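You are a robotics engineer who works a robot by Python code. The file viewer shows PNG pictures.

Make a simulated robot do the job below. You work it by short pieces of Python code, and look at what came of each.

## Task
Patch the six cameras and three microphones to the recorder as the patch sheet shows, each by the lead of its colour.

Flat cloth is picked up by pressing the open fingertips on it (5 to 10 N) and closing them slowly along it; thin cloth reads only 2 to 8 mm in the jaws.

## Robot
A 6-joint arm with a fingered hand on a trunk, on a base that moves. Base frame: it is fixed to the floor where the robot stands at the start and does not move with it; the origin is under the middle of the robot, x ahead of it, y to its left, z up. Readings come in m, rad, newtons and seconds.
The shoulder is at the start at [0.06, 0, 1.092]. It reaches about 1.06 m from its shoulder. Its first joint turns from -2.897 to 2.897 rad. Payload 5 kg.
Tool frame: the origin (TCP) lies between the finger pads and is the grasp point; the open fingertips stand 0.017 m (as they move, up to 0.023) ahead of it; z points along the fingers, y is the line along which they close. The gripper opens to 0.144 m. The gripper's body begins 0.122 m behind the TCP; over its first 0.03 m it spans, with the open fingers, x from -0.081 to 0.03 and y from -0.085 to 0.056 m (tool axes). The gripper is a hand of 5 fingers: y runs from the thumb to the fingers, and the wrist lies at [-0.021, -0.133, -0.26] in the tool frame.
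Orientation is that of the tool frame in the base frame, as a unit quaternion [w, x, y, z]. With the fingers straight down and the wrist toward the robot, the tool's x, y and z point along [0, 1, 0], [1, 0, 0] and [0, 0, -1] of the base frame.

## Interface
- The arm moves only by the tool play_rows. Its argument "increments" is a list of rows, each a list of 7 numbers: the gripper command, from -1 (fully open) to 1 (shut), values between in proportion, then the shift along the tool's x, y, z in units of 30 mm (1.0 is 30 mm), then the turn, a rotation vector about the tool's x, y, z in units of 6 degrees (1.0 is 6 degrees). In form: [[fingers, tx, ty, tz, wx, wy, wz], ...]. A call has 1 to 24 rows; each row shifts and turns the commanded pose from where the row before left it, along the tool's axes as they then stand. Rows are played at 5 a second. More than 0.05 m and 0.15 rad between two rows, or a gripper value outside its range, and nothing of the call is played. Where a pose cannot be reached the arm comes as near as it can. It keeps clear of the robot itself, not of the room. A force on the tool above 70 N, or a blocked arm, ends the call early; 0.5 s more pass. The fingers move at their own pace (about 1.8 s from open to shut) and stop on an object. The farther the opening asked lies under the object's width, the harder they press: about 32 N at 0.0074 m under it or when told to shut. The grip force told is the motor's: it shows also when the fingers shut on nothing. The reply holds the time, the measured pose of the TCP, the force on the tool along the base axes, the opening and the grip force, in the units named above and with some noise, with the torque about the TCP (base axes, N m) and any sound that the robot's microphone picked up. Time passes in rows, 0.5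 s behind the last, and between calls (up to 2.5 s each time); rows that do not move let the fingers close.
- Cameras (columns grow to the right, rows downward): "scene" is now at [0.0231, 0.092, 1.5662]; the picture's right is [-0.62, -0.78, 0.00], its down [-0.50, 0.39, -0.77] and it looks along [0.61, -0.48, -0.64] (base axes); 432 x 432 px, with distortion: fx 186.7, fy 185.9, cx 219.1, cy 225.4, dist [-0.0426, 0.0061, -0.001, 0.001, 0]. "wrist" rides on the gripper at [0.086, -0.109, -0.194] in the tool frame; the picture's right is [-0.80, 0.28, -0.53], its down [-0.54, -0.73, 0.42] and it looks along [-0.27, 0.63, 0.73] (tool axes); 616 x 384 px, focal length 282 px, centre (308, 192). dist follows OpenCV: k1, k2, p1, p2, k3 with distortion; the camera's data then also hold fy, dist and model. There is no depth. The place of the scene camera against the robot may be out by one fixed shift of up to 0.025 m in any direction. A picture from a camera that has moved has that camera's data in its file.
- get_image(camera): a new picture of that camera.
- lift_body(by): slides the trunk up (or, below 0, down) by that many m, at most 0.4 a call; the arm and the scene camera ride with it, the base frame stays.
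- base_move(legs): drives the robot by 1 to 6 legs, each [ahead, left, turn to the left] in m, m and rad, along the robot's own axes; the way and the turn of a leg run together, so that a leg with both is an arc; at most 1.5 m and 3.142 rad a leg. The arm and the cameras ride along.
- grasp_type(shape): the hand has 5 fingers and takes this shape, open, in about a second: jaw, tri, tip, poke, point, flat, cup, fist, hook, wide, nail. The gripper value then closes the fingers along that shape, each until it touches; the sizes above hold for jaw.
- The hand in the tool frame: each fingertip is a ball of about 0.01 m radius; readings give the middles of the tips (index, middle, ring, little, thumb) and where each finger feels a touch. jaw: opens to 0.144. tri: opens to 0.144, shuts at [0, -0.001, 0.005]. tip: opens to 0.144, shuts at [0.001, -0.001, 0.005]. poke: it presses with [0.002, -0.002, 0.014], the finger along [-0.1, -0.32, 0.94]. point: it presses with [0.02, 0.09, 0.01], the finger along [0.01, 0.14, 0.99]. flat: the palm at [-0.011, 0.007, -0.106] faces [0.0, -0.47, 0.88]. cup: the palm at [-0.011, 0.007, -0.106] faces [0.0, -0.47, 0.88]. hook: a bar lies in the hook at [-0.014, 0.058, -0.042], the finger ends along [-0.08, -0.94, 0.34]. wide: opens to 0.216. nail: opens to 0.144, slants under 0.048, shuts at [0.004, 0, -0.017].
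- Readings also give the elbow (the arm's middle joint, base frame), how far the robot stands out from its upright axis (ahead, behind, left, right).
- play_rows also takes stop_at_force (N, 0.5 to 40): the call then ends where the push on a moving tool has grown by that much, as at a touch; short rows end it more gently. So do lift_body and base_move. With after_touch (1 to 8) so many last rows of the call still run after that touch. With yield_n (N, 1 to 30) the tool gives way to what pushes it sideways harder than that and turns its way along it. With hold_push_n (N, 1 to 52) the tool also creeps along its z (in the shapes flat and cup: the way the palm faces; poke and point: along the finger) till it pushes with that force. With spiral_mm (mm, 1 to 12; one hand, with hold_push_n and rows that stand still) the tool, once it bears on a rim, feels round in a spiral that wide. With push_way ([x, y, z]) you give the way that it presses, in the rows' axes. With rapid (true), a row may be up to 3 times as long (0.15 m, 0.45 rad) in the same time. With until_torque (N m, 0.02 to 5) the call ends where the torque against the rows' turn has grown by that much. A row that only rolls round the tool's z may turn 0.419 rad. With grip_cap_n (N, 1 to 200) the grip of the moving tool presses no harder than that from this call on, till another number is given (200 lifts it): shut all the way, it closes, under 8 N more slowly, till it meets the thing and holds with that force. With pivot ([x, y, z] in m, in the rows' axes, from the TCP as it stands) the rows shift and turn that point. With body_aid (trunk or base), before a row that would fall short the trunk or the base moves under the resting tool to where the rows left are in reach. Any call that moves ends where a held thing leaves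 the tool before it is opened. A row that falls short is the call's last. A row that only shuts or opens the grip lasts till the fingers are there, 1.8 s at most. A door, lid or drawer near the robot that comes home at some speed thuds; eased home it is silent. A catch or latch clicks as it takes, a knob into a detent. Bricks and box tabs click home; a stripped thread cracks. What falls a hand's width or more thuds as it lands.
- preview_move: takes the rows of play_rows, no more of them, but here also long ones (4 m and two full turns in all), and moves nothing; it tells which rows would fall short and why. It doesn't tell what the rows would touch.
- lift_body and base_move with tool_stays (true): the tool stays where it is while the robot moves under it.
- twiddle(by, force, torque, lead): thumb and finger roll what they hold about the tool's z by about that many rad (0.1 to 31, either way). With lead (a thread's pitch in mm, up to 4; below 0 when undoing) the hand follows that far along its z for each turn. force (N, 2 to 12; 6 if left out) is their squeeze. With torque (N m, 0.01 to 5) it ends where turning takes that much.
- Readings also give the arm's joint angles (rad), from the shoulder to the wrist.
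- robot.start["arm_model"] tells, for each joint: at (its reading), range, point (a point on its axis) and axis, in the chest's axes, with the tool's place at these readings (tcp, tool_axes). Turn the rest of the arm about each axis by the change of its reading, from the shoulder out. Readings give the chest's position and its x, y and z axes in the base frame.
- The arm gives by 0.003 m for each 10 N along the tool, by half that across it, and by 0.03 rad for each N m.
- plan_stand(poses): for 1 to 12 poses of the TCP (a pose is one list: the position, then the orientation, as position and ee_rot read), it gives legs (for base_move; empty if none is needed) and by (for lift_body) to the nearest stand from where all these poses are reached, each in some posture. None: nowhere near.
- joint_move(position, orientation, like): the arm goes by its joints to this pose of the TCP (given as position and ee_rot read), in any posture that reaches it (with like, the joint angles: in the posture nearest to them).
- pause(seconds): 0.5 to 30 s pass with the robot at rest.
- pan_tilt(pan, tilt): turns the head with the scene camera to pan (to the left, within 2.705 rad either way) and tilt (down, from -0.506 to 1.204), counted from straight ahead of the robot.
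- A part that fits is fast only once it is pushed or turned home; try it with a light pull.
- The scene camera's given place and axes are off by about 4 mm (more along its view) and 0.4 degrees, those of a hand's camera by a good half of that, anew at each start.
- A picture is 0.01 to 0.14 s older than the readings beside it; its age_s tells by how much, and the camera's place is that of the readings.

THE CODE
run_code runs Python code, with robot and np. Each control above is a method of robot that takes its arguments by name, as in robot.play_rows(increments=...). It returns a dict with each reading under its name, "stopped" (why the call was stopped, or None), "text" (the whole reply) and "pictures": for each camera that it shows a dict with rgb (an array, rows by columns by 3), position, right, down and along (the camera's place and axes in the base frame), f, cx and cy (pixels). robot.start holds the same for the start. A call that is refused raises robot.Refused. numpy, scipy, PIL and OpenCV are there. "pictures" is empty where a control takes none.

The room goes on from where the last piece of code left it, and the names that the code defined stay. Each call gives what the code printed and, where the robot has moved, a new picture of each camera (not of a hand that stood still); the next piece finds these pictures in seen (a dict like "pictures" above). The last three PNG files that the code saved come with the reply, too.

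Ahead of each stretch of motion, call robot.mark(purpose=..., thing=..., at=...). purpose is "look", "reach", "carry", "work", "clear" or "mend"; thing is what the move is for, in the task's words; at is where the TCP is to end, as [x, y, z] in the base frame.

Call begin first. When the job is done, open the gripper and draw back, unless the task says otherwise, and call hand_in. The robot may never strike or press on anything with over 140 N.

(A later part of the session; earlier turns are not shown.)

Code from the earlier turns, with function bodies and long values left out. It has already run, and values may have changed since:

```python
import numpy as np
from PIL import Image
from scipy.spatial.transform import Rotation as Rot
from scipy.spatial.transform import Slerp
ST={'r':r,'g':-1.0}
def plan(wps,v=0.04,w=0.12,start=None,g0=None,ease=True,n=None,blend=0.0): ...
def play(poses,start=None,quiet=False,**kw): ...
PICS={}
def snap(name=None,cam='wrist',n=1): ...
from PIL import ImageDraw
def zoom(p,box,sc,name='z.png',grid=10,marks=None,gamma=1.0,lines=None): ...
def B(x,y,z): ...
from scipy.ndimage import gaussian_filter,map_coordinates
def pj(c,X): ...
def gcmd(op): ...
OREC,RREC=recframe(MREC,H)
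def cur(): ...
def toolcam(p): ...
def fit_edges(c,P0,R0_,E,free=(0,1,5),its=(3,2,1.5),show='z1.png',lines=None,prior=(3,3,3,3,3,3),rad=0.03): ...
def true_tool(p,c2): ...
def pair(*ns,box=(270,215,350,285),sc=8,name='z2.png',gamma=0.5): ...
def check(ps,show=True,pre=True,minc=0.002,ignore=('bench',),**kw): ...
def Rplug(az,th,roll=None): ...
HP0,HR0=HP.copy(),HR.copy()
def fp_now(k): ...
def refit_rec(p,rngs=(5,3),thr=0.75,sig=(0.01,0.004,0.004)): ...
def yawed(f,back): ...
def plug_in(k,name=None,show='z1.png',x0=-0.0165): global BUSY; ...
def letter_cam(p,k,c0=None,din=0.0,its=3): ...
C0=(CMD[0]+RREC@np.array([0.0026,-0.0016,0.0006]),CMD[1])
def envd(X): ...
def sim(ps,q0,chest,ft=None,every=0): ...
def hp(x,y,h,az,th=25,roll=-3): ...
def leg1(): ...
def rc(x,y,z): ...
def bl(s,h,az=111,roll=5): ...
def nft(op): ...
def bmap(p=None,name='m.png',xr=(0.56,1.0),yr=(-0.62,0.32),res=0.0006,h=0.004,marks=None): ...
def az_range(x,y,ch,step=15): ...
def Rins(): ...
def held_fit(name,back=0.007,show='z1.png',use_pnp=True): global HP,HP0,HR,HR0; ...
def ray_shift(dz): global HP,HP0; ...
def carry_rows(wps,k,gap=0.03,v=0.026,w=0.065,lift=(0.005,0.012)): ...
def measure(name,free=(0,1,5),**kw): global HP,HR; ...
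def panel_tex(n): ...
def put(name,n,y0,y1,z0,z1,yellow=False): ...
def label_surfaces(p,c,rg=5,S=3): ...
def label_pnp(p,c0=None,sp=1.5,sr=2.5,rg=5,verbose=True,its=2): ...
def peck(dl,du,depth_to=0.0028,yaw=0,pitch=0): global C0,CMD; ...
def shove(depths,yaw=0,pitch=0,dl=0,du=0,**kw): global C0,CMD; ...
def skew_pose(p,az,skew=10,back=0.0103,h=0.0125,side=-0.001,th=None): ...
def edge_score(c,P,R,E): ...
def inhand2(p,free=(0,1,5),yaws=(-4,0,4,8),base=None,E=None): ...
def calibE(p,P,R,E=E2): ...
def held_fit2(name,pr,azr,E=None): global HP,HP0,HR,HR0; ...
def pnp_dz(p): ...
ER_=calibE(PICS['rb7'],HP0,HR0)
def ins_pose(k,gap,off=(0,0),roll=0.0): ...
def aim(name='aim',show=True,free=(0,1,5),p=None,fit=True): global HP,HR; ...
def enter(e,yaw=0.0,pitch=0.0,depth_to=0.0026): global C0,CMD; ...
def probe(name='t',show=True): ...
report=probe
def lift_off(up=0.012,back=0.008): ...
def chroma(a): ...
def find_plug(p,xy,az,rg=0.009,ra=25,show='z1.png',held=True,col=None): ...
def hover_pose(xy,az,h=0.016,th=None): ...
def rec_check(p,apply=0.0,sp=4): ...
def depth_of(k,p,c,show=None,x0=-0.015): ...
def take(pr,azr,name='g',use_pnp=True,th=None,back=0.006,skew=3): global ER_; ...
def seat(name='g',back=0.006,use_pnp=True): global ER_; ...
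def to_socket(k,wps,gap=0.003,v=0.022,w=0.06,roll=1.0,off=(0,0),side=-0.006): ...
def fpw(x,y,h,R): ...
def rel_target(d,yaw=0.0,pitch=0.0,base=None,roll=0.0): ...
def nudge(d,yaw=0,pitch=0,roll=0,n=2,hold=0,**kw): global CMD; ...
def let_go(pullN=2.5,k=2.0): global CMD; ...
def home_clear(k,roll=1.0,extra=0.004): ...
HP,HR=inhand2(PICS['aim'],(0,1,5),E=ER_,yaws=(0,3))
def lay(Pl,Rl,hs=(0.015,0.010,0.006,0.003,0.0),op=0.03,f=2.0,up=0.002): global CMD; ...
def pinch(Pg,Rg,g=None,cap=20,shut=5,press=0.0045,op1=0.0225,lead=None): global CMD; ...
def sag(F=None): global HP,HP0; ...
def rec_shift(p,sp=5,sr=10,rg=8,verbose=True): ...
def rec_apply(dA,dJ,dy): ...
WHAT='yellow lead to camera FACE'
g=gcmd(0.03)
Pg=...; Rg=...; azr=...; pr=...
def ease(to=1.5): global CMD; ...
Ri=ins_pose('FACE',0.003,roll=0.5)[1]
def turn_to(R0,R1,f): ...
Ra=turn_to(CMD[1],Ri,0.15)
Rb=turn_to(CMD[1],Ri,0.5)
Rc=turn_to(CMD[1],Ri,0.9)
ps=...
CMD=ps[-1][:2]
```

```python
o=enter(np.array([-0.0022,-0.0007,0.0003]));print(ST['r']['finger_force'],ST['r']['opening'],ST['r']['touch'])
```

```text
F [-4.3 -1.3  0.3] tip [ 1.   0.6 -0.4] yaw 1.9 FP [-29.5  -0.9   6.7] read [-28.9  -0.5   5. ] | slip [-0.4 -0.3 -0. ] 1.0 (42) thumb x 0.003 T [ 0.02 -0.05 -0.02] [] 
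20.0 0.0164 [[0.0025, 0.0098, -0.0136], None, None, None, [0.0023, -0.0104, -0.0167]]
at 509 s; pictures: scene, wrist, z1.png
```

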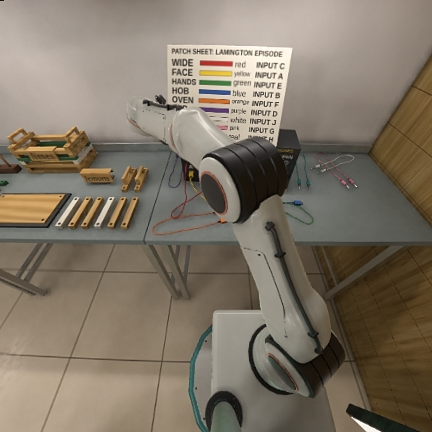

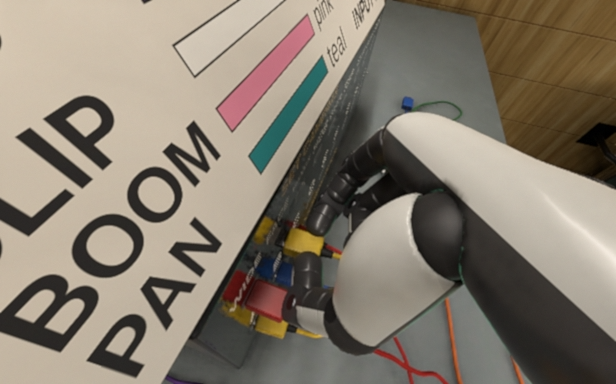

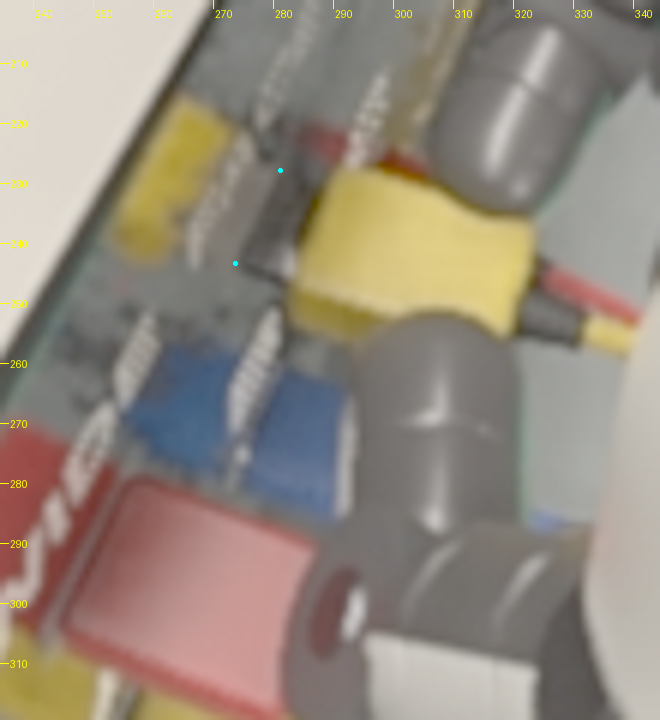

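```python
o=shove([3.2,4.2,5.2,5.2,5.2],yaw=-1.6,du=0.2,dl=-0.6,grip_cap_n=22);print(ST['r']['finger_force'],ST['r']['opening'],ST['r']['touch'])
```

```text
F [-5.  -0.6  0.5] tip [2. 1. 1.] yaw 2.8 FP [-28.1  -1.1   8. ] read [-27.    0.1   7.4] | slip [-0.8  0.  -0. ] 3.2 (39) thumb x 0.003 T [ 0.05 -0.04  0.05] [] 
22.2 0.0156 [[0.0013, 0.0116, -0.0131], None, None, None, [0.0011, -0.0135, -0.0143]]
at 510 s; pictures: scene, wrist, z1.png
```

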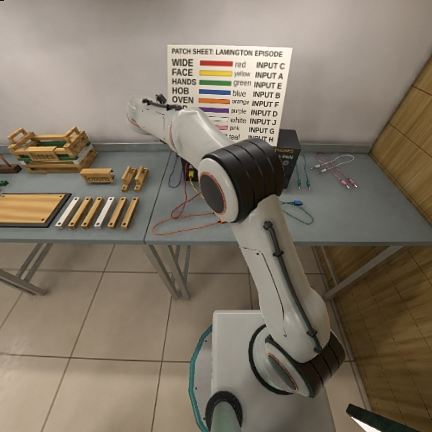

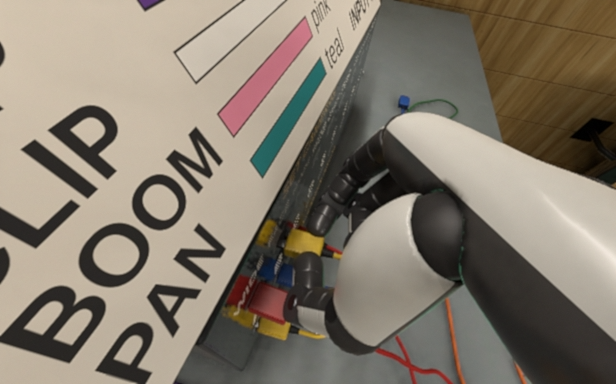

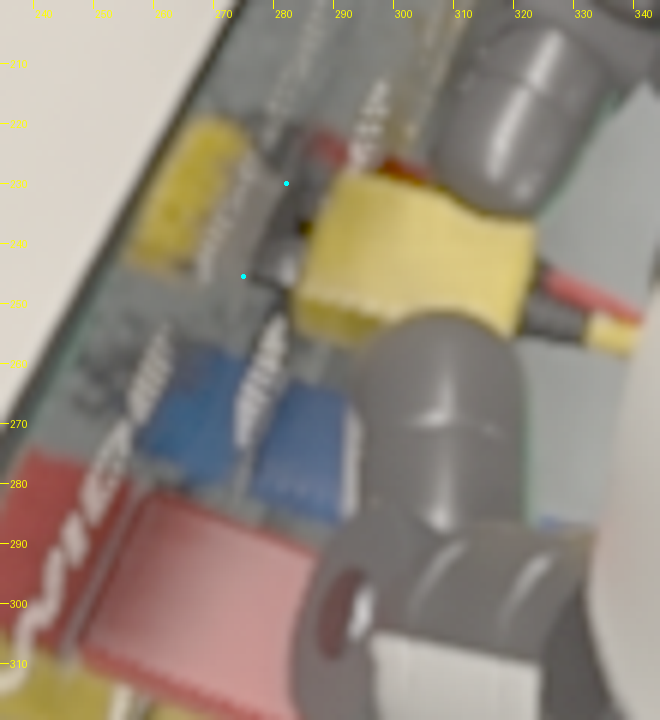

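```python
def shove(depths,yaw=0,pitch=0,dl=0,du=0,roll=0,**kw):
    global CMD,C0
    ps=[];n=len(depths);B0=C0
    for i,d in enumerate(depths):
        f=min((i+1)/max(n-2,1),1);C0=rel_target([0,dl*1e-3*f,du*1e-3*f],np.radians(yaw)*f,np.radians(pitch)*f,B0,np.radians(roll)*f);ps.append((C0[0]+RREC[:,0]*d*1e-3,C0[1],1))
    r=play(ps,start=CMD,quiet=True,**kw);CMD=ps[-1][:2] if not r['stopped'] else cur();o=report();o['snap']='snap' in r['text']
    print('   grip',r['finger_force'],r['opening'],r.get('touch'));return o
o=shove([6.7,8.2,9.7,11,11,11],yaw=-1.5,du=0,dl=-0.5,roll=1.0)
```

```text
F [-13.8  -2.9   2.5] tip [2.6 1.3 2.5] yaw 4.0 FP [-25.4  -1.2   9.5] read [-24.9  -1.    9.1] | slip [-2.9 -0.  -0. ] 6.0 (37) thumb x 0.0012 T [-0.01 -0.16  0.04] [] 
   grip 22.0 0.0159 [[0.0003, 0.0109, -0.012], None, None, None, [-0.0002, -0.0112, -0.0172]]
at 512 s; pictures: scene, wrist, z1.png
```

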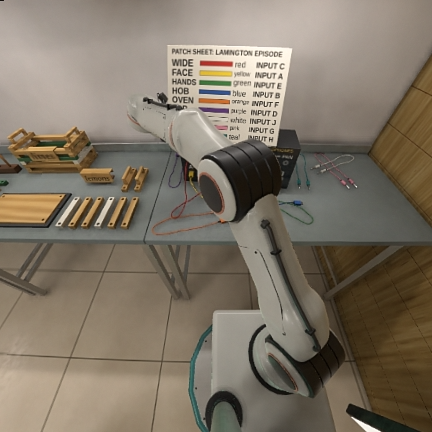

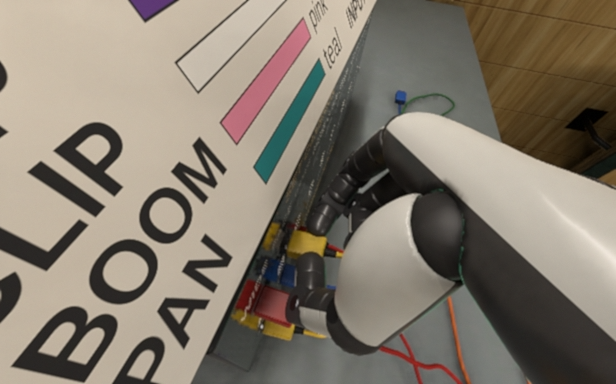

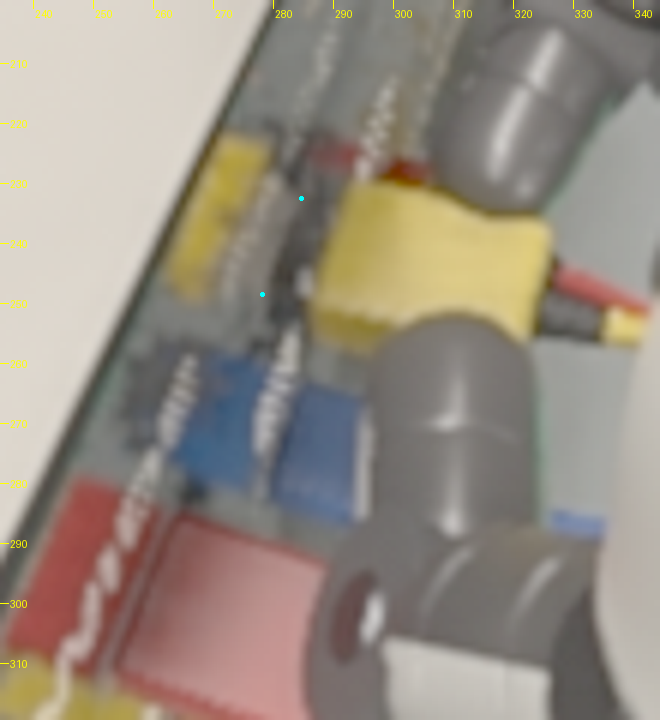

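```python
o=shove([10,10,10.5,10.5,10.5],yaw=-2.0,du=-1.5,dl=0,roll=-1.0)
```

```text
F [-14.6  -3.9   4.8] tip [2.6 1.2 2.4] yaw 2.1 FP [-25.4   0.    9.3] read [-25.4   1.1   8.3] | slip [-2.9 -0.3 -0. ] 6.1 (38) thumb x 0.0012 T [ 0.09 -0.18  0.07] [] 
   grip 22.0 0.0159 [[0.0015, 0.0111, -0.0122], None, None, None, [-0.0014, -0.0133, -0.0145]]
at 513 s; pictures: scene, wrist, z1.png
```

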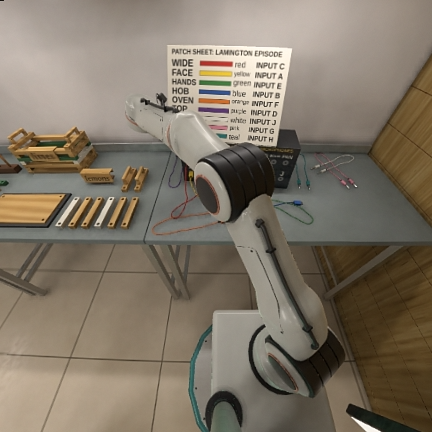

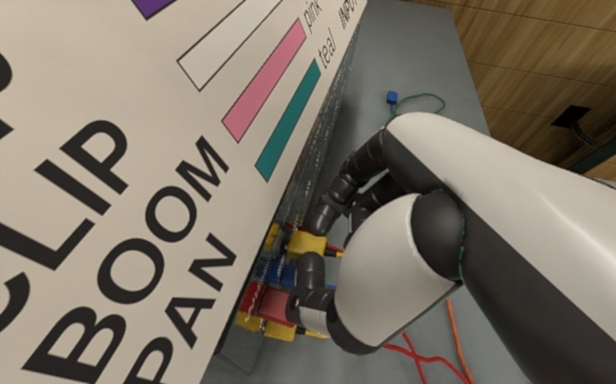

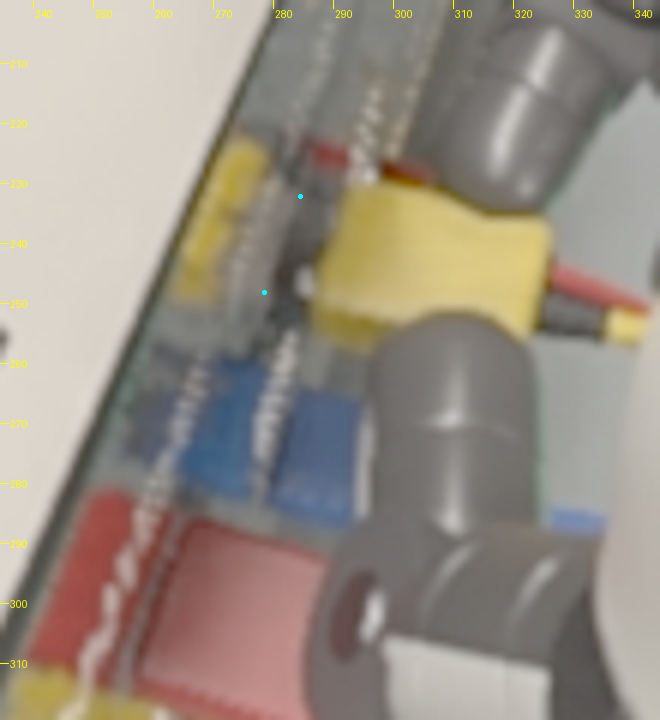

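```python
o=shove([9,9,11,12.5,13.5,13.5,13.5],yaw=0,du=0,dl=-1.0,roll=1.2,grip_cap_n=25)
```

```text
F [-14.5  -0.1   2.7] tip [6.5 1.3 1.2] yaw 2.7 FP [-22.8  -0.1   8.3] read [-21.2   1.    6.9] | slip [-1.5 -0.2 -0. ] 7.0 (38) thumb x 0.0034 T [-0.1  -0.22  0.01] [] 
   grip 24.9 0.0164 [[0.0015, 0.0112, -0.0119], None, None, None, [0.0025, -0.0088, -0.0169]]
at 515 s; pictures: scene, wrist, z1.png
```

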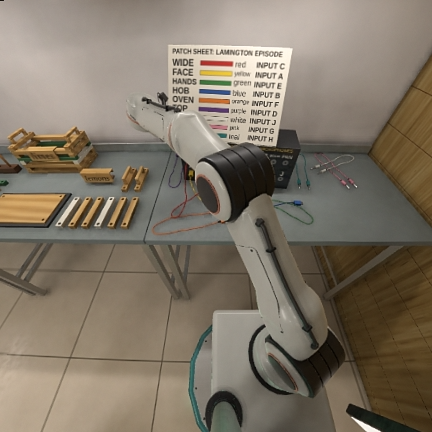

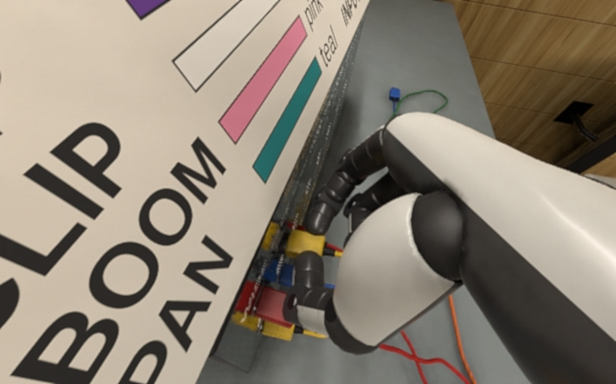

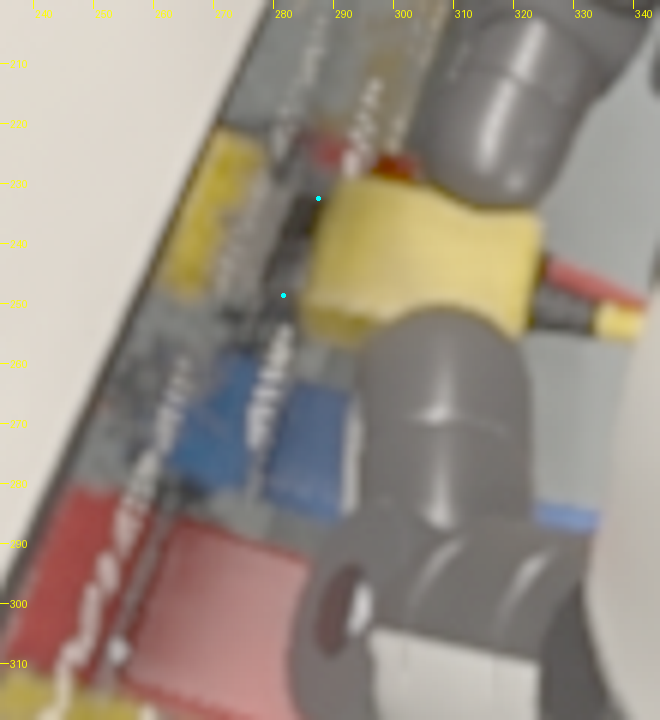

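```python
print(ST['r']['fingertips'])
p0=PICS['t']
ps=[(C0[0]+RREC[:,0]*d*1e-3,C0[1],1) for d in (11,8.5,7.5,7.5,7.5)]
robot.mark(purpose='mend',thing=WHAT+': ease off',at=ps[-1][0].tolist())
r=play(ps,start=CMD,grip_cap_n=20);CMD=ps[-1][:2];print(r['fingertips'],np.round(RREC.T@r['mean force'],1))
p=snap('t2',n=10);d=rec_shift(p)
pair('t','t2',box=(245,185,345,300),sc=7,gamma=0.6)
```

```text
[[0.005, 0.018, -0.0168], [-0.0124, -0.0034, -0.0838], [-0.0362, -0.0048, -0.0925], [-0.0533, -0.0081, -0.1007], [0.0034, -0.0173, -0.0192]]
t:515.9 | position:[0.9145, -0.2032, 0.9846] | ft_force:[0.1, 4.5, 2.6] | mean force:[-0.74, 4.13, 2.77] | ft_torque:[-0.04, -0.07, 0.16] | opening:0.0159 | finger_force:20.4 | joint angles:[-0.614, 0.654, 0.0, 1.07, -1.306, 1.899, 1.955] | stopped:  | ['touch: [[0.0014, 0.0102, -0.0134], -, -, -, [0.0029, -0.0136, -0.0147]]']
[[0.0033, 0.0167, -0.017], [-0.0124, -0.0034, -0.0838], [-0.0362, -0.0048, -0.0925], [-0.0533, -0.0081, -0.1007], [0.0047, -0.0179, -0.0183]] [-2.3  3.5  2.8]
labels WIDE:0.93 HANDS:0.92 HOB:0.89 OVEN:0.84 TOP:0.75 BOOM:0.58 F:0.85 G:0.79 H:0.77 SET:0.50 | shift [-5.7 -1.8 -1. ] rot [  6.   -4.9 -12.6]
{'A': [5.6, 3.0, 0.7], 'WIDE': [5.4, 2.5, 0.7], 'E': [3.0, 3.0, -0.3], 'J': [0.2, 3.0, -1.5]}
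at 516 s; pictures: scene, wrist, z2.png
```

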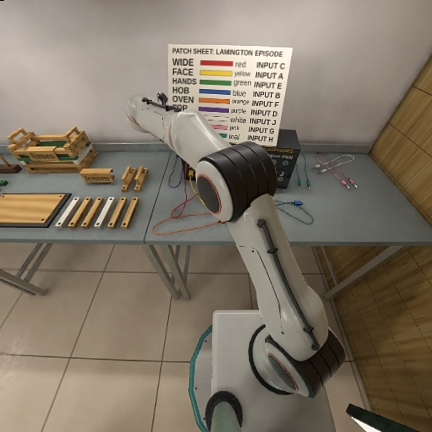

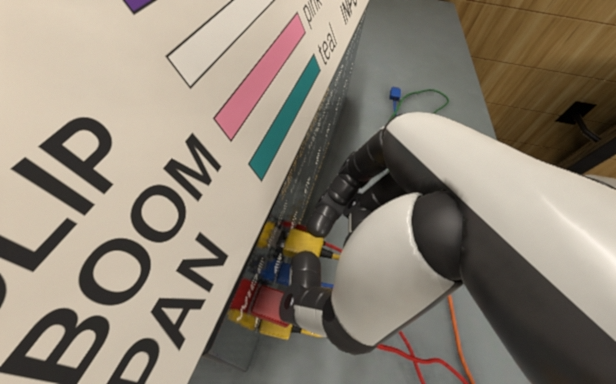

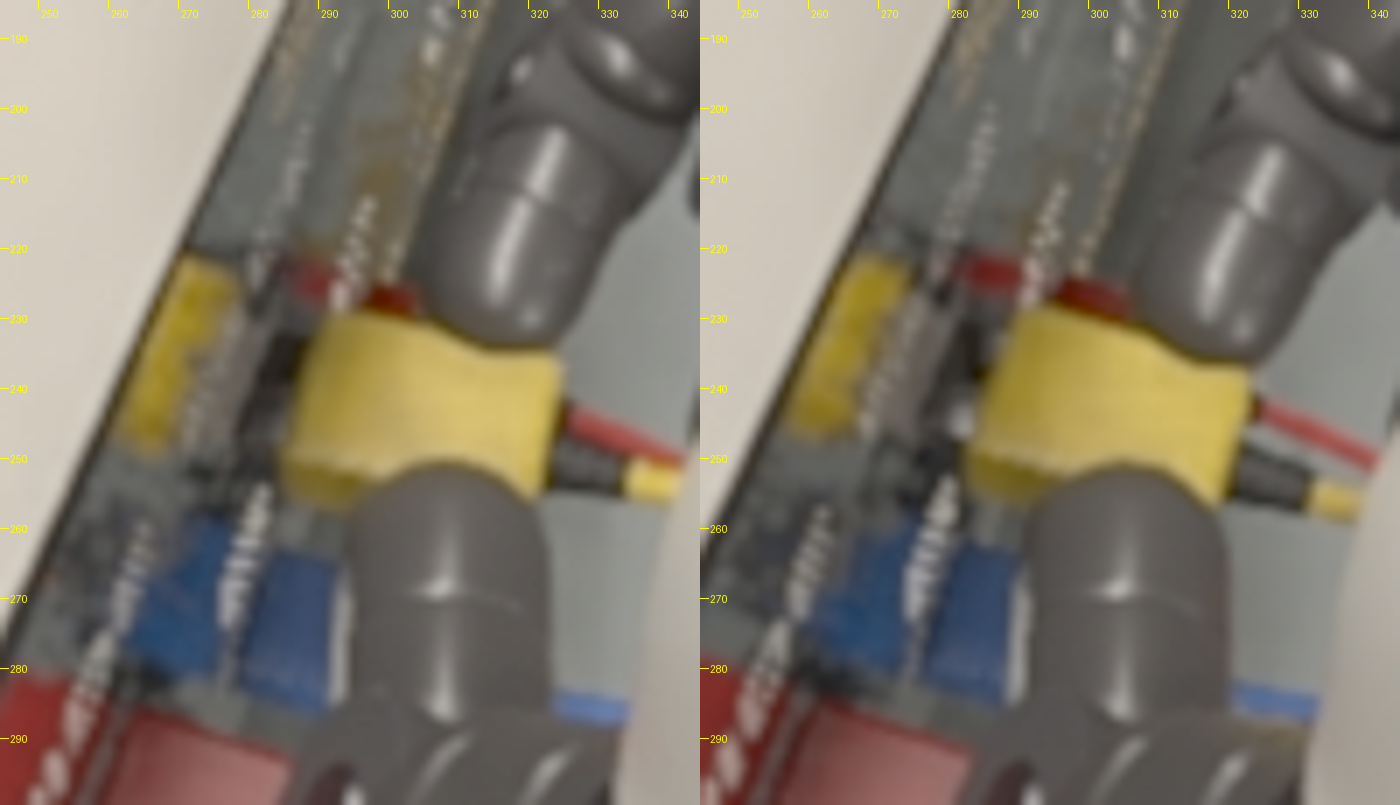

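```python
rec_apply(4.8,-0.5,2.2)
ns=['y2g','y2l','g','rb7','rb3','w24','h','aim']
im=Image.new('RGB',(4*480,2*480));d=ImageDraw.Draw(im)
for i,n in enumerate(ns):
    im.paste(zoom(PICS[n],(264,218,304,258),12,None,gamma=0.7,grid=0),((i%4)*480,(i//4)*480));d.text(((i%4)*480+5,(i//4)*480+5),n,fill=(255,255,0))
im.save('m.png')
ns=['w11','w12','w25','w30','w35','w40','b1','b3','b5','now','B_in','y2a']
im=Image.new('RGB',(3*616,4*384));d=ImageDraw.Draw(im)
for i,n in enumerate(ns):
    im.paste(Image.fromarray(PICS[n]['rgb']),((i%3)*616,(i//3)*384));d.text(((i%3)*616+5,(i//3)*384+5),n,fill=(255,255,0))
im.save('w.png')
```

```text
moved {'A': [4.4, 2.8, 0.0], 'J': [-0.9, 2.8, 0.0]}
recorder since start: left end [43.5  7.9] right end -7.4 yaw -6.11
at 516 s; pictures: m.png, w.png
```

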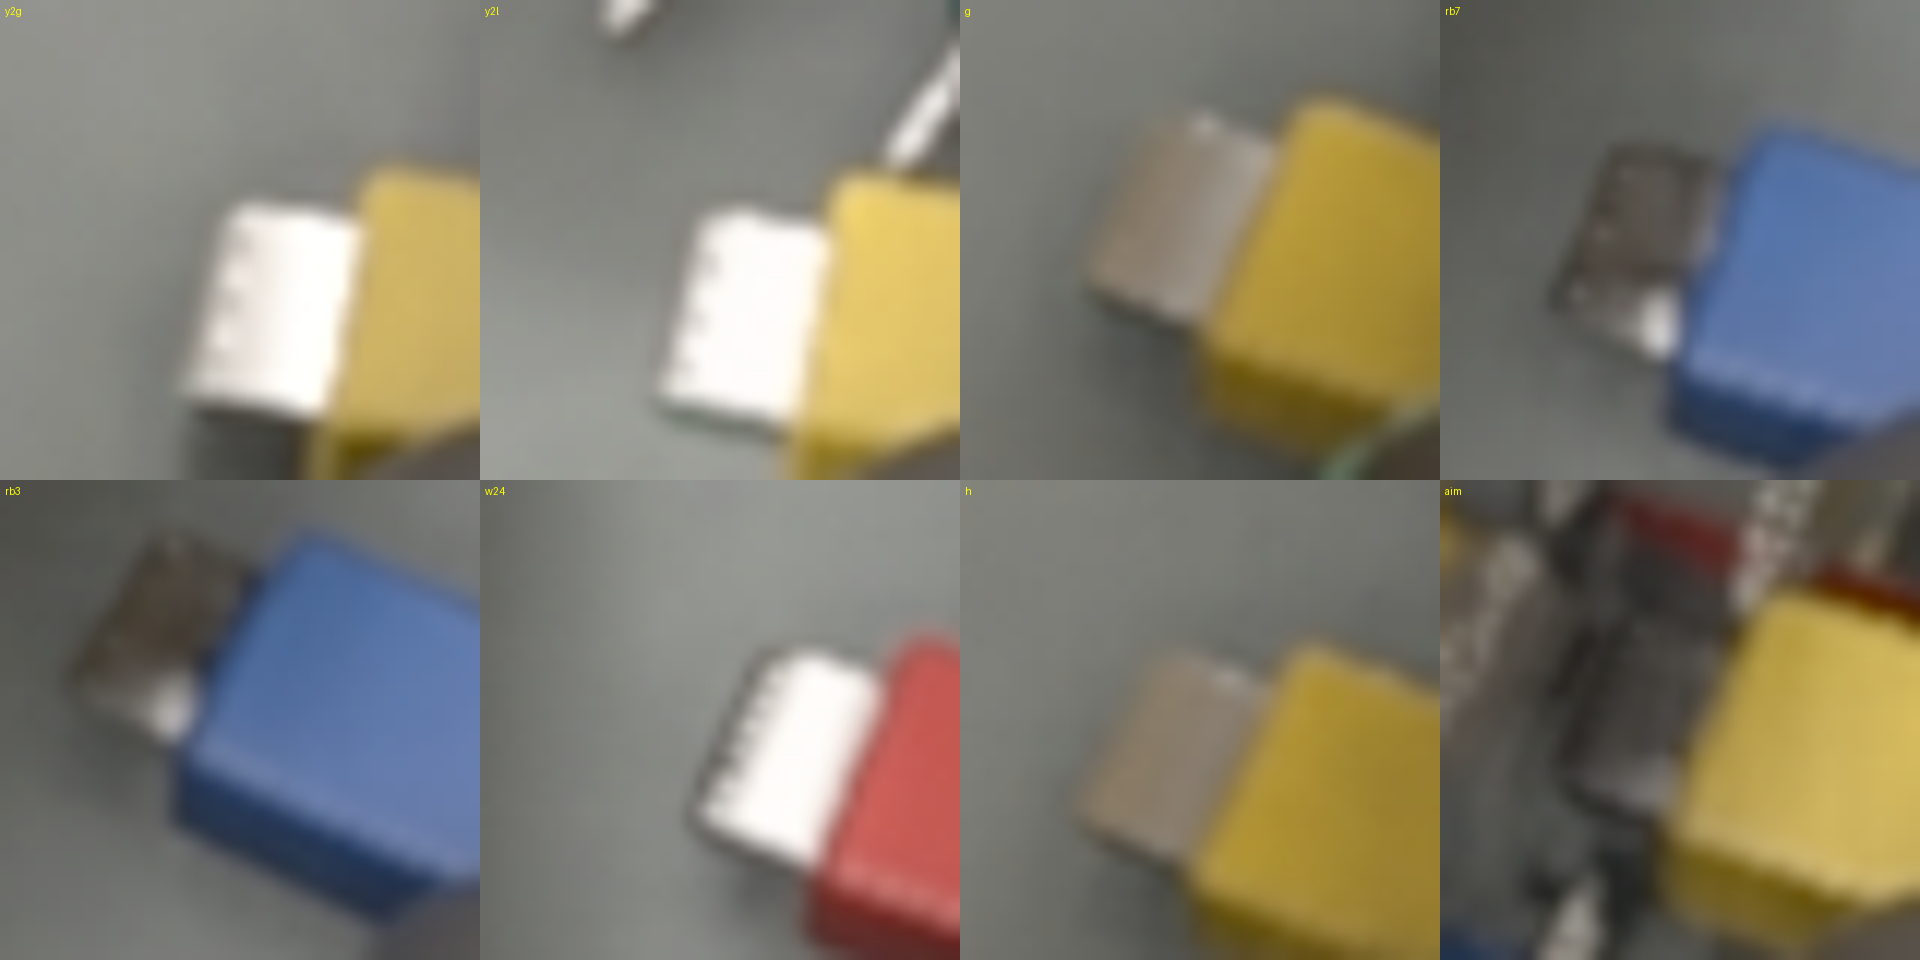

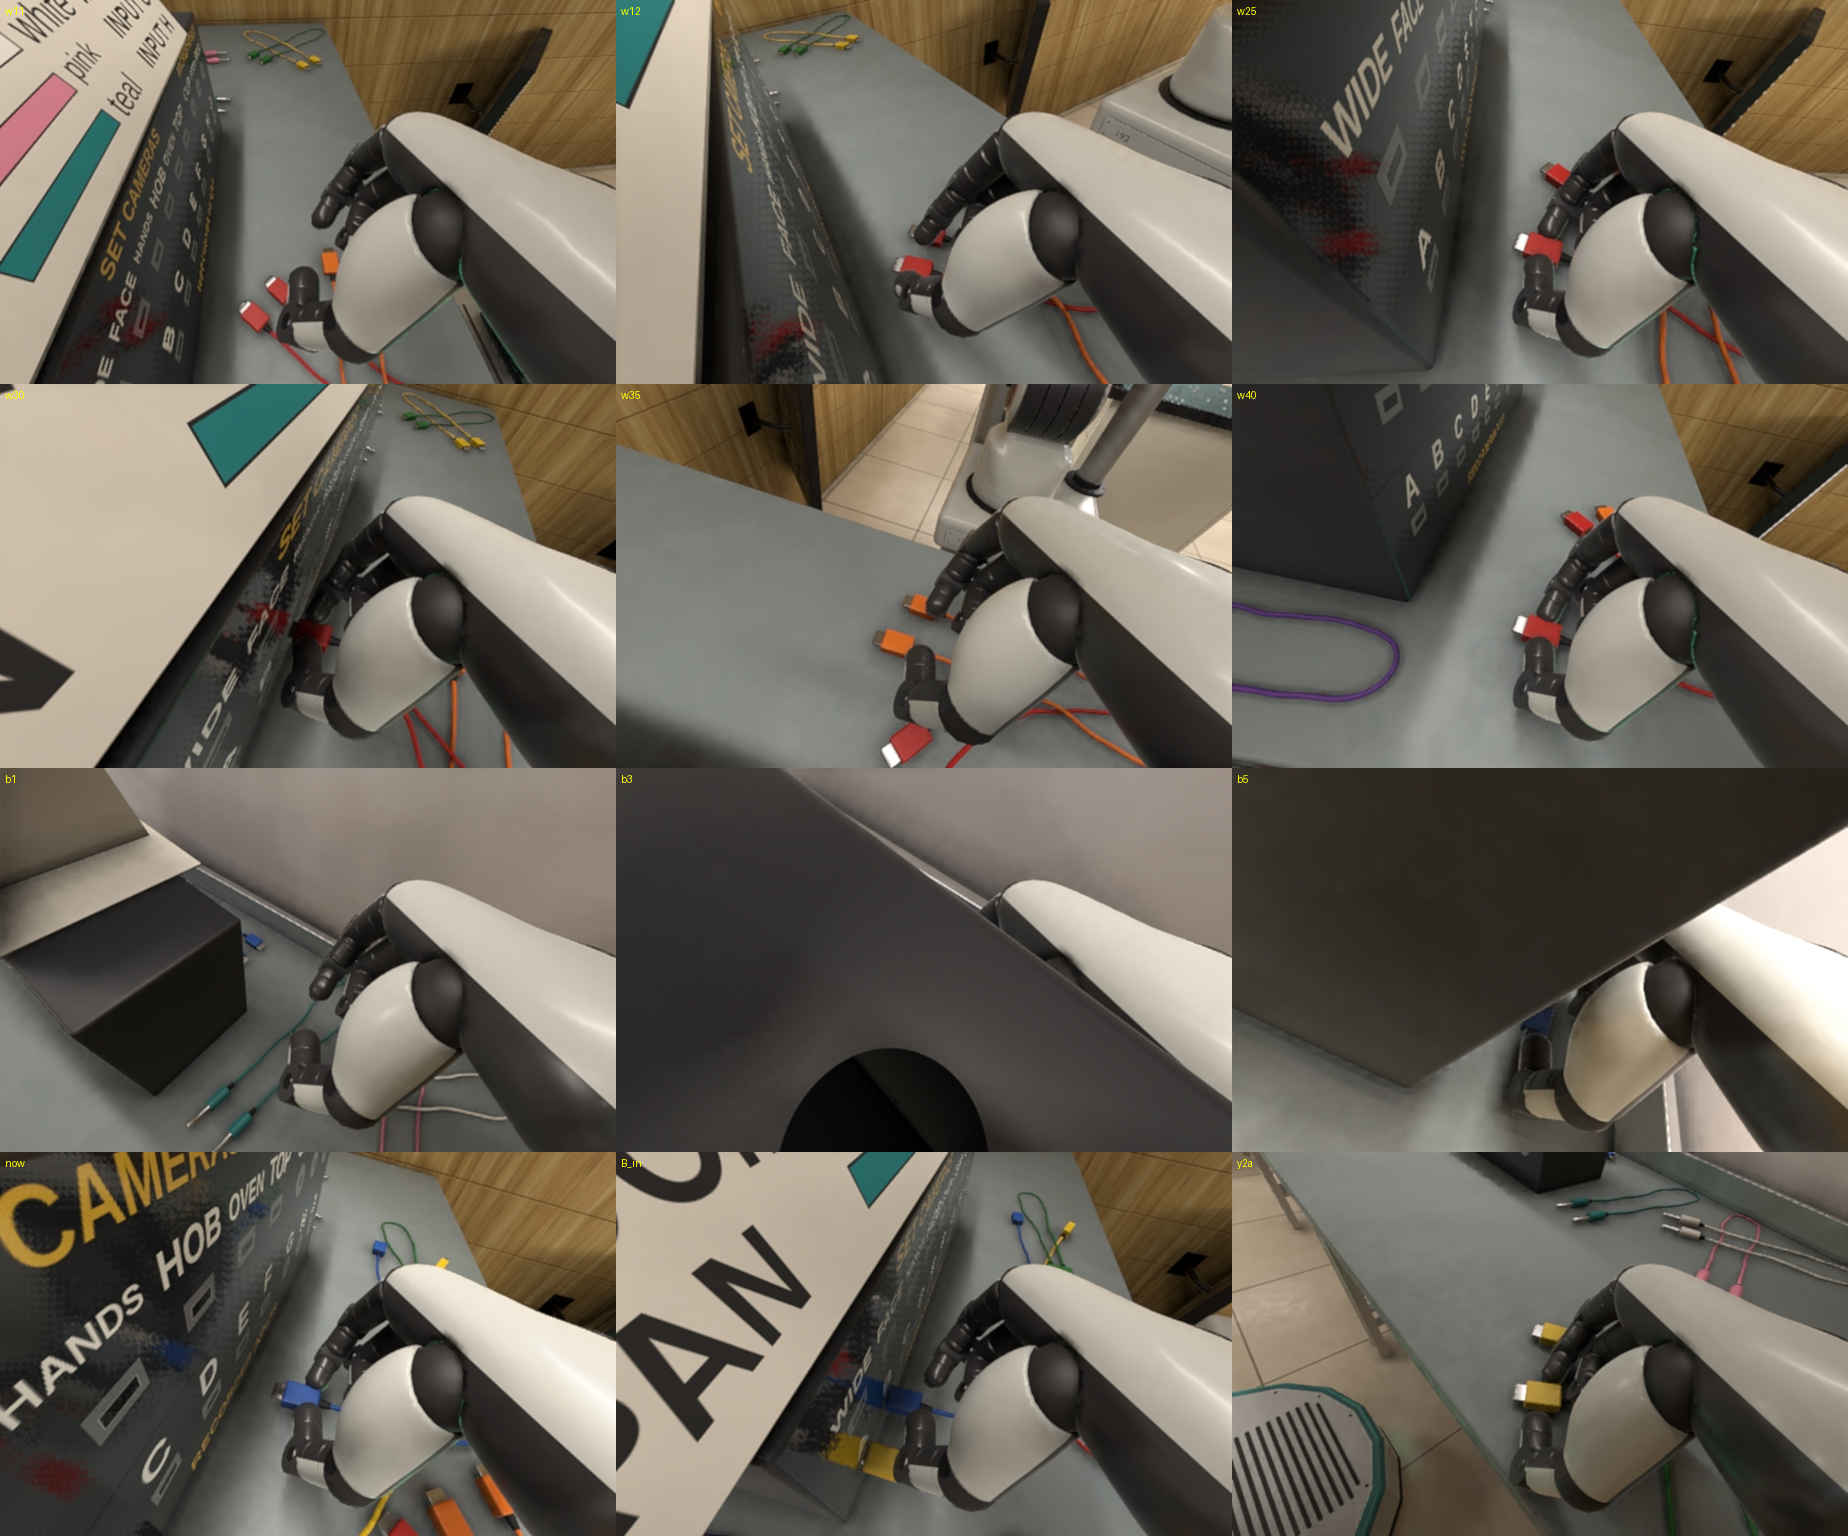

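```python
def roll_fit(p,E=None,free=(0,1,2,3,4,5),prior=(4,3,1.0,6,0.7,5),show=None):
    c=toolcam(p);E=E or ER_;Pn,Rn,info=fit_edges(c,HP,HR,E,free=free,show=show,its=(2.5,2,1.5,1.2),prior=prior)
    print('  fit',np.round(HR0.T@(Pn-HP0)*1000,1),np.round(np.degrees(Rot.from_matrix(HR0.T@Rn).as_rotvec()),1),info,round(edge_score(c,Pn,Rn,E),1));return Pn,Rn
for nm in ('g','aim','t','t2'): roll_fit(PICS[nm])
def profile(p,xs=(4,6,8,10)):
    """brightness across the plug, along the image of its y axis"""
    c=toolcam(p);a=p['rgb'].astype(float);out=[]
    for x in xs:
        u0,u1=pj(c,HP+np.array([[x,-10,6],[x,10,-6]])*1e-3@HR.T);t=np.linspace(-0.25,1.25,61);U=u0+(u1-u0)*t[:,None]
        out.append(np.stack([map_coordinates(a[...,k],[U[:,1],U[:,0]],order=1) for k in range(3)],1))
    return t*np.linalg.norm(u1-u0),np.mean(out,0)
import matplotlib;matplotlib.use('Agg');import matplotlib.pyplot as plt
fig,ax=plt.subplots(1,1,figsize=(11,5))
for nm in ('g','aim','t2'):
    t,v=profile(PICS[nm],xs=(7,8,9,10,11));ax.plot(t,v[:,1],label=nm+' G');ax.plot(t,v[:,1]-v[:,2],'--',label=nm+' G-B')
ax.legend();ax.grid();fig.savefig('z1.png')
```

```text
fit [ 0.  -0.1  0.2] [-0.  -0.7  0.4] {0: 0.02, 1: -0.01, 2: -0.06, 3: 0.03, 4: -0.01, 5: -0.02, 6: -0.05, 7: 0.02, 8: 0.05} 48.9
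  fit [0.7 1.  0.2] [ 1.5 -0.6  1.5] {0: 0.26, 1: 0.13, 2: -0.14, 3: -0.19, 4: 0.0, 5: 0.16, 6: -0.29, 7: -0.04, 8: -0.14} 46.7
  fit [-1.   0.6  0.1] [0.1 2.3 6.9] {0: 0.09, 1: 0.28, 2: -0.15, 3: 0.0, 4: -0.3, 5: 0.3, 6: -0.32, 7: 0.03, 8: 0.01} 40.2
  fit [0.4 1.4 0.2] [0.3 0.3 2.7] {0: 0.06, 1: 0.11, 2: -0.1, 3: 0.02, 4: -0.26, 5: 0.01, 6: -0.06, 7: 0.03, 8: 0.09} 46.6
Traceback (most recent call last):
  File "code257", line 12, in <module>
    import matplotlib;matplotlib.use('Agg');import matplotlib.pyplot as plt
    ^^^^^^^^^^^^^^^^^
ModuleNotFoundError: No module named 'matplotlib'
at 516 s; pictures: none, as the robot has not moved
```

```python
robot.mark(purpose='mend',thing=WHAT+': level the plug in the mouth',at=(CMD[0]+RREC[:,0]*0.003).tolist())
o=shove([8,9,10,11,11.5,11.5,11.5],yaw=0,du=-0.3,dl=1.3,roll=3.0,grip_cap_n=12)
Pn,Rn=roll_fit(PICS['t']);c=label_pnp(PICS['t'],verbose=False);Pt,Rt=true_tool(PICS['t'],c)
print('plug vs slot',np.round(np.degrees(Rot.from_matrix(RREC.T@Rt@Rn).as_rotvec()),1),'hand',np.round(np.degrees(Rot.from_matrix(RREC.T@Rt@HR0).as_rotvec()),1))
```

```text
F [-7.9 -0.2  1. ] tip [ 2.  -0.9 -1.4] yaw -3.6 FP [-27.6  -0.6   5.8] read [-26.4  -0.9   5.4] | slip [-1.3  0.  -0. ] -0.3 (41) thumb x 0.0037 T [-0.05 -0.16  0.  ] [] 
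   grip 12.3 0.0167 [[0.0018, 0.0101, -0.0132], None, None, None, [0.0039, -0.0109, -0.0168]]
  fit [-0.6  1.7  1.6] [ 0.5 -1.5  1.4] {0: 0.15, 1: 0.27, 2: -0.12, 3: -0.23, 4: -0.65, 5: 0.04, 6: -0.07, 7: -0.06, 8: 0.04} 42.3
plug vs slot [ 5.1 -1.3 -2.8] hand [ 4.7  0.2 -4.2]
at 517 s; pictures: scene, wrist, z1.png
```

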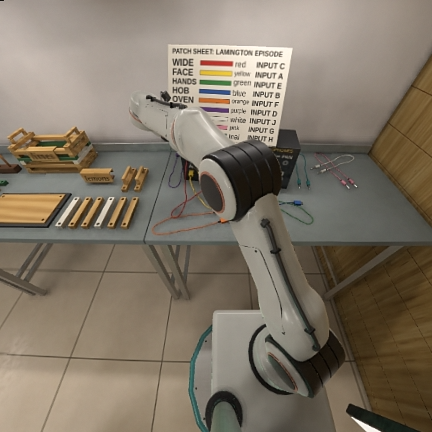

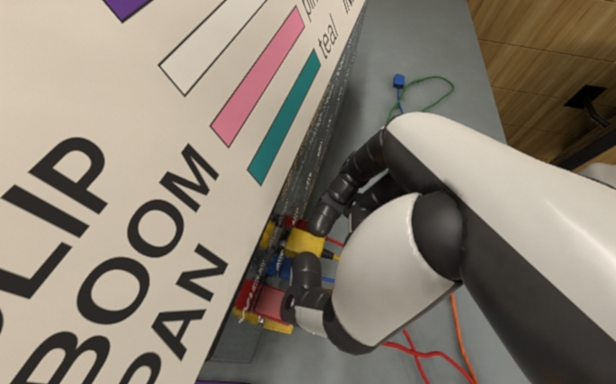

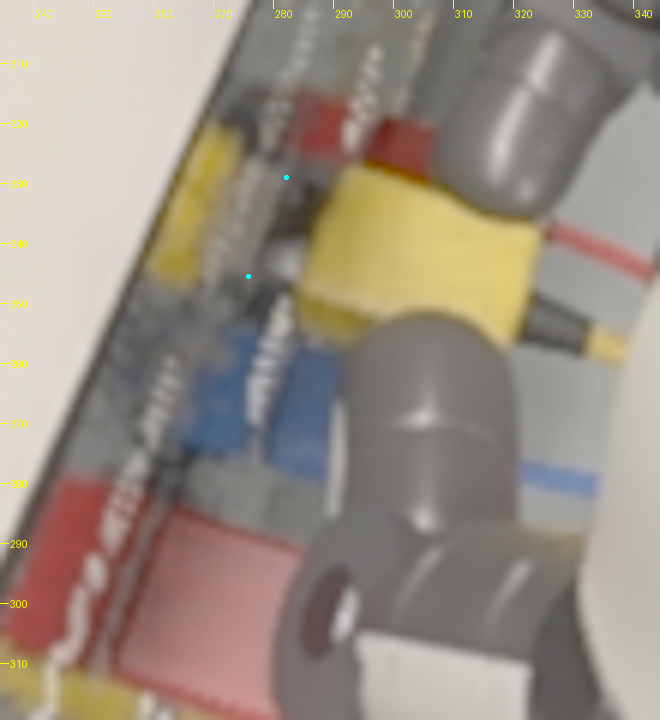

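```python
def att():
    Pn,Rn=roll_fit(PICS['t']);c=label_pnp(PICS['t'],verbose=False);Pt,Rt=true_tool(PICS['t'],c)
    print('   plug vs slot',np.round(np.degrees(Rot.from_matrix(RREC.T@Rt@Rn).as_rotvec()),1),'hand',np.round(np.degrees(Rot.from_matrix(RREC.T@Rt@HR0).as_rotvec()),1))
o=shove([12.2,12.9,13.6,14.3,14.3,14.3],yaw=1.8,du=0.9,dl=0.8,roll=0);att()
```

```text
F [-9.9 -0.2  0.2] tip [ 2.  -0.3  0.1] yaw -1.9 FP [-24.9  -0.9   7.2] read [-23.2  -2.3   6.9] | slip [-3.9 -0.  -0. ] -0.3 (38) thumb x 0.0037 T [-0.09 -0.12 -0.04] [] 
   grip 12.5 0.017 [[0.0004, 0.0103, -0.0124], None, None, None, [0.003, -0.0106, -0.0165]]
  fit [-0.9  1.7  1.8] [ 0.6  0.5 -0.3] {0: 0.04, 1: 0.23, 3: 0.1, 4: -0.33, 5: 0.64, 6: -0.09, 7: 0.01} 27.5
   plug vs slot [ 5.6  0.7 -2.8] hand [ 5.   0.2 -2.5]
at 519 s; pictures: scene, wrist, z1.png
```

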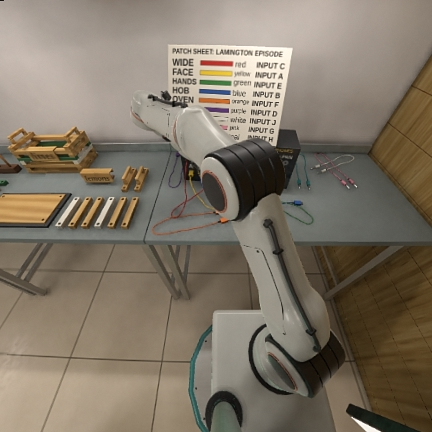

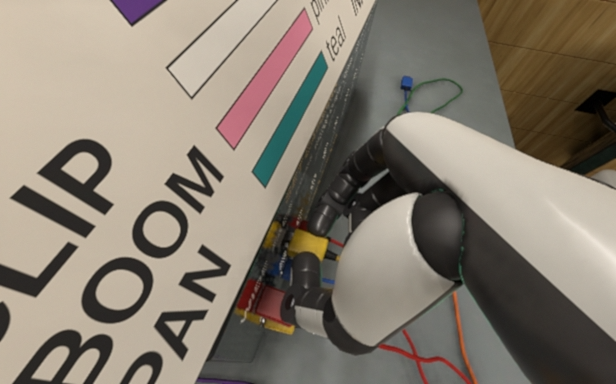

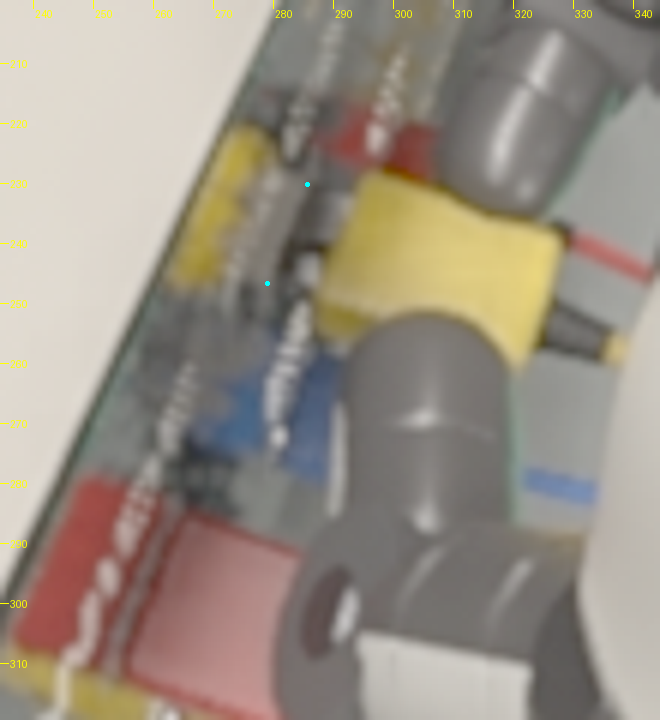

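```python
HPs,HRs=HP.copy(),HR.copy()
def track(p,dxs=(0,-2,-4,-6,-8)):
    c0=toolcam(p);best=[]
    for dx in dxs:
        Pn,Rn,info=fit_edges(c0,HP+HR[:,0]*dx*1e-3,HR,ER_,free=(0,1,2,3,4,5),show=None,its=(2.5,2,1.5,1.2),prior=(4,3,1.0,6,0.7,5));best.append((edge_score(c0,Pn,Rn,ER_),Pn,Rn,info))
    sc,Pn,Rn,info=max(best,key=lambda b:b[0])
    print('  fit',np.round(HR0.T@(Pn-HP0)*1000,1),np.round(np.degrees(Rot.from_matrix(HR0.T@Rn).as_rotvec()),1),info,round(sc,1));return Pn,Rn
def att():
    Pn,Rn=track(PICS['t']);c=label_pnp(PICS['t'],verbose=False);Pt,Rt=true_tool(PICS['t'],c)
    print('   plug vs slot',np.round(np.degrees(Rot.from_matrix(RREC.T@Rt@Rn).as_rotvec()),1),'hand',np.round(np.degrees(Rot.from_matrix(RREC.T@Rt@HR0).as_rotvec()),1));return Pn,Rn
p=snap('t',n=12);Pn,Rn=att();c=toolcam(p)
zoom(c,(270,215,345,275),10,'z1.png',gamma=0.7,lines=[pj(c,Pn+np.array([e_[0],e_[1]])*1e-3@Rn.T) for e_ in ER_])
```

```text
fit [-3.1  1.   0.4] [-0.4 -1.5  1.3] {0: 0.11, 1: 0.16, 2: -0.05, 3: -0.07, 4: -0.77, 5: 0.12, 6: -0.13, 7: -0.05, 8: 0.06} 39.0
   plug vs slot [ 4.5 -1.3 -1.3] hand [ 5.   0.2 -2.5]
at 519 s; pictures: z1.png
```

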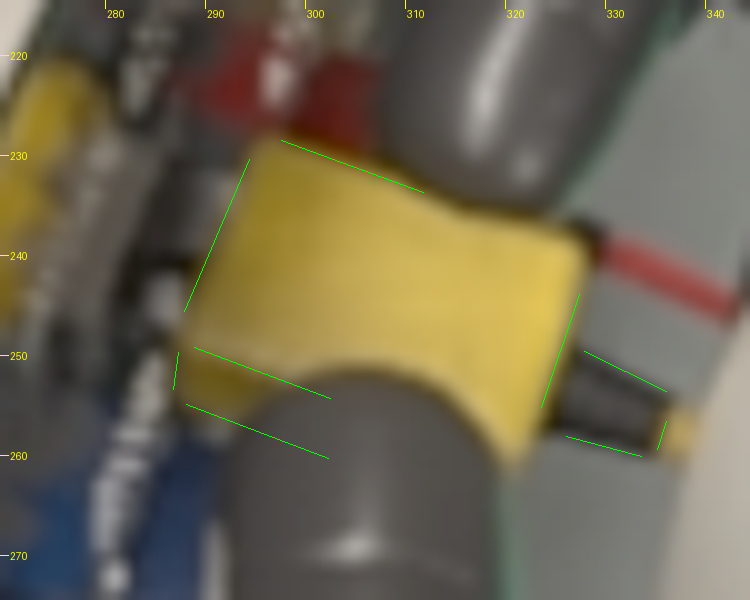

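```python
HP,HR=Pn,Rn
a=RREC[:,0];P,R=CMD
Rl=Rplug(np.radians(-7),np.radians(27),np.radians(3));Pl=fpw(0.868,-0.045,0.0125,Rl)
ps=[(P-a*0.004,R,1),(P-a*0.012+[0,0,0.002],R,1)]
ps+=plan([(P-a*0.035-RREC[:,1]*0.015+[0,0,0.002],R,1),(Pl+[0,0,0.075]+B(0.005,0.03,0),Rl,1),(Pl+[0,0,0.035],Rl,1),(Pl+[0,0,0.012],Rl,1)],v=0.022,w=0.06,start=ps[-1][:2],g0=1,blend=1.0)
if check(ps):
    robot.mark(purpose='mend',thing='yellow lead: lay plug down to regrip at its rear',at=Pl.tolist())
    r=play(ps,start=CMD,grip_cap_n=15);CMD=ps[-1][:2]
    lay(Pl,Rl,hs=(0.007,0.003,0.001,-0.001),op=0.025,up=0.002)
    p=snap('h',n=4);pr,azr=find_plug(p,(0.872,-0.046),np.radians(-5),ra=45,rg=0.007)
    d=rec_shift(p);Image.fromarray(p['rgb']).resize((1232,768),Image.BICUBIC).save('w.png')
```

```text
13 rows; ikerr 0.0 max dq 0.09 end q [-0.5   0.42  1.74 -1.21  1.4   2.37] {'bench': (0.014, 12), 'rec': (0.013, 0), 'sheet': (0.026, 0)}
t:521.7 | position:[0.8207, -0.3029, 0.8673] | ft_force:[0.0, -0.2, 0.8] | ft_torque:[0.0, 0.02, 0.0] | opening:0.0159 | finger_force:7.2 | joint angles:[-0.503, 0.415, 0.0, 1.747, -1.204, 1.388, 2.377] | stopped:  | ['touch: [[0.0035, 0.0101, -0.0159], -, -, -, [0.0037, -0.0106, -0.0167]]']
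laid at h 0.0128 stopped in row 4: th
coarse 0.53 [ 0.879 -0.053] -50
plug [ 0.8804 -0.0532  0.8657] -49.6 {0: 0.44, 1: 0.53, 2: 0.54, 5: 0.17}
labels HANDS:0.73 HOB:0.80 OVEN:0.68 B:0.31 C:0.90 D:0.86 E:0.92 F:0.97 G:0.98 H:0.96 J:0.95 REC:0.65 | shift [-2.   0.3 -0.8] rot [ 1.2 -1.2  0.3]
{'A': [1.8, -0.2, 0.7], 'WIDE': [1.9, -0.3, 0.7], 'E': [1.7, -0.2, 0.6], 'J': [1.6, -0.2, 0.4]}
at 525 s; pictures: scene, wrist, z1.png, w.png
```

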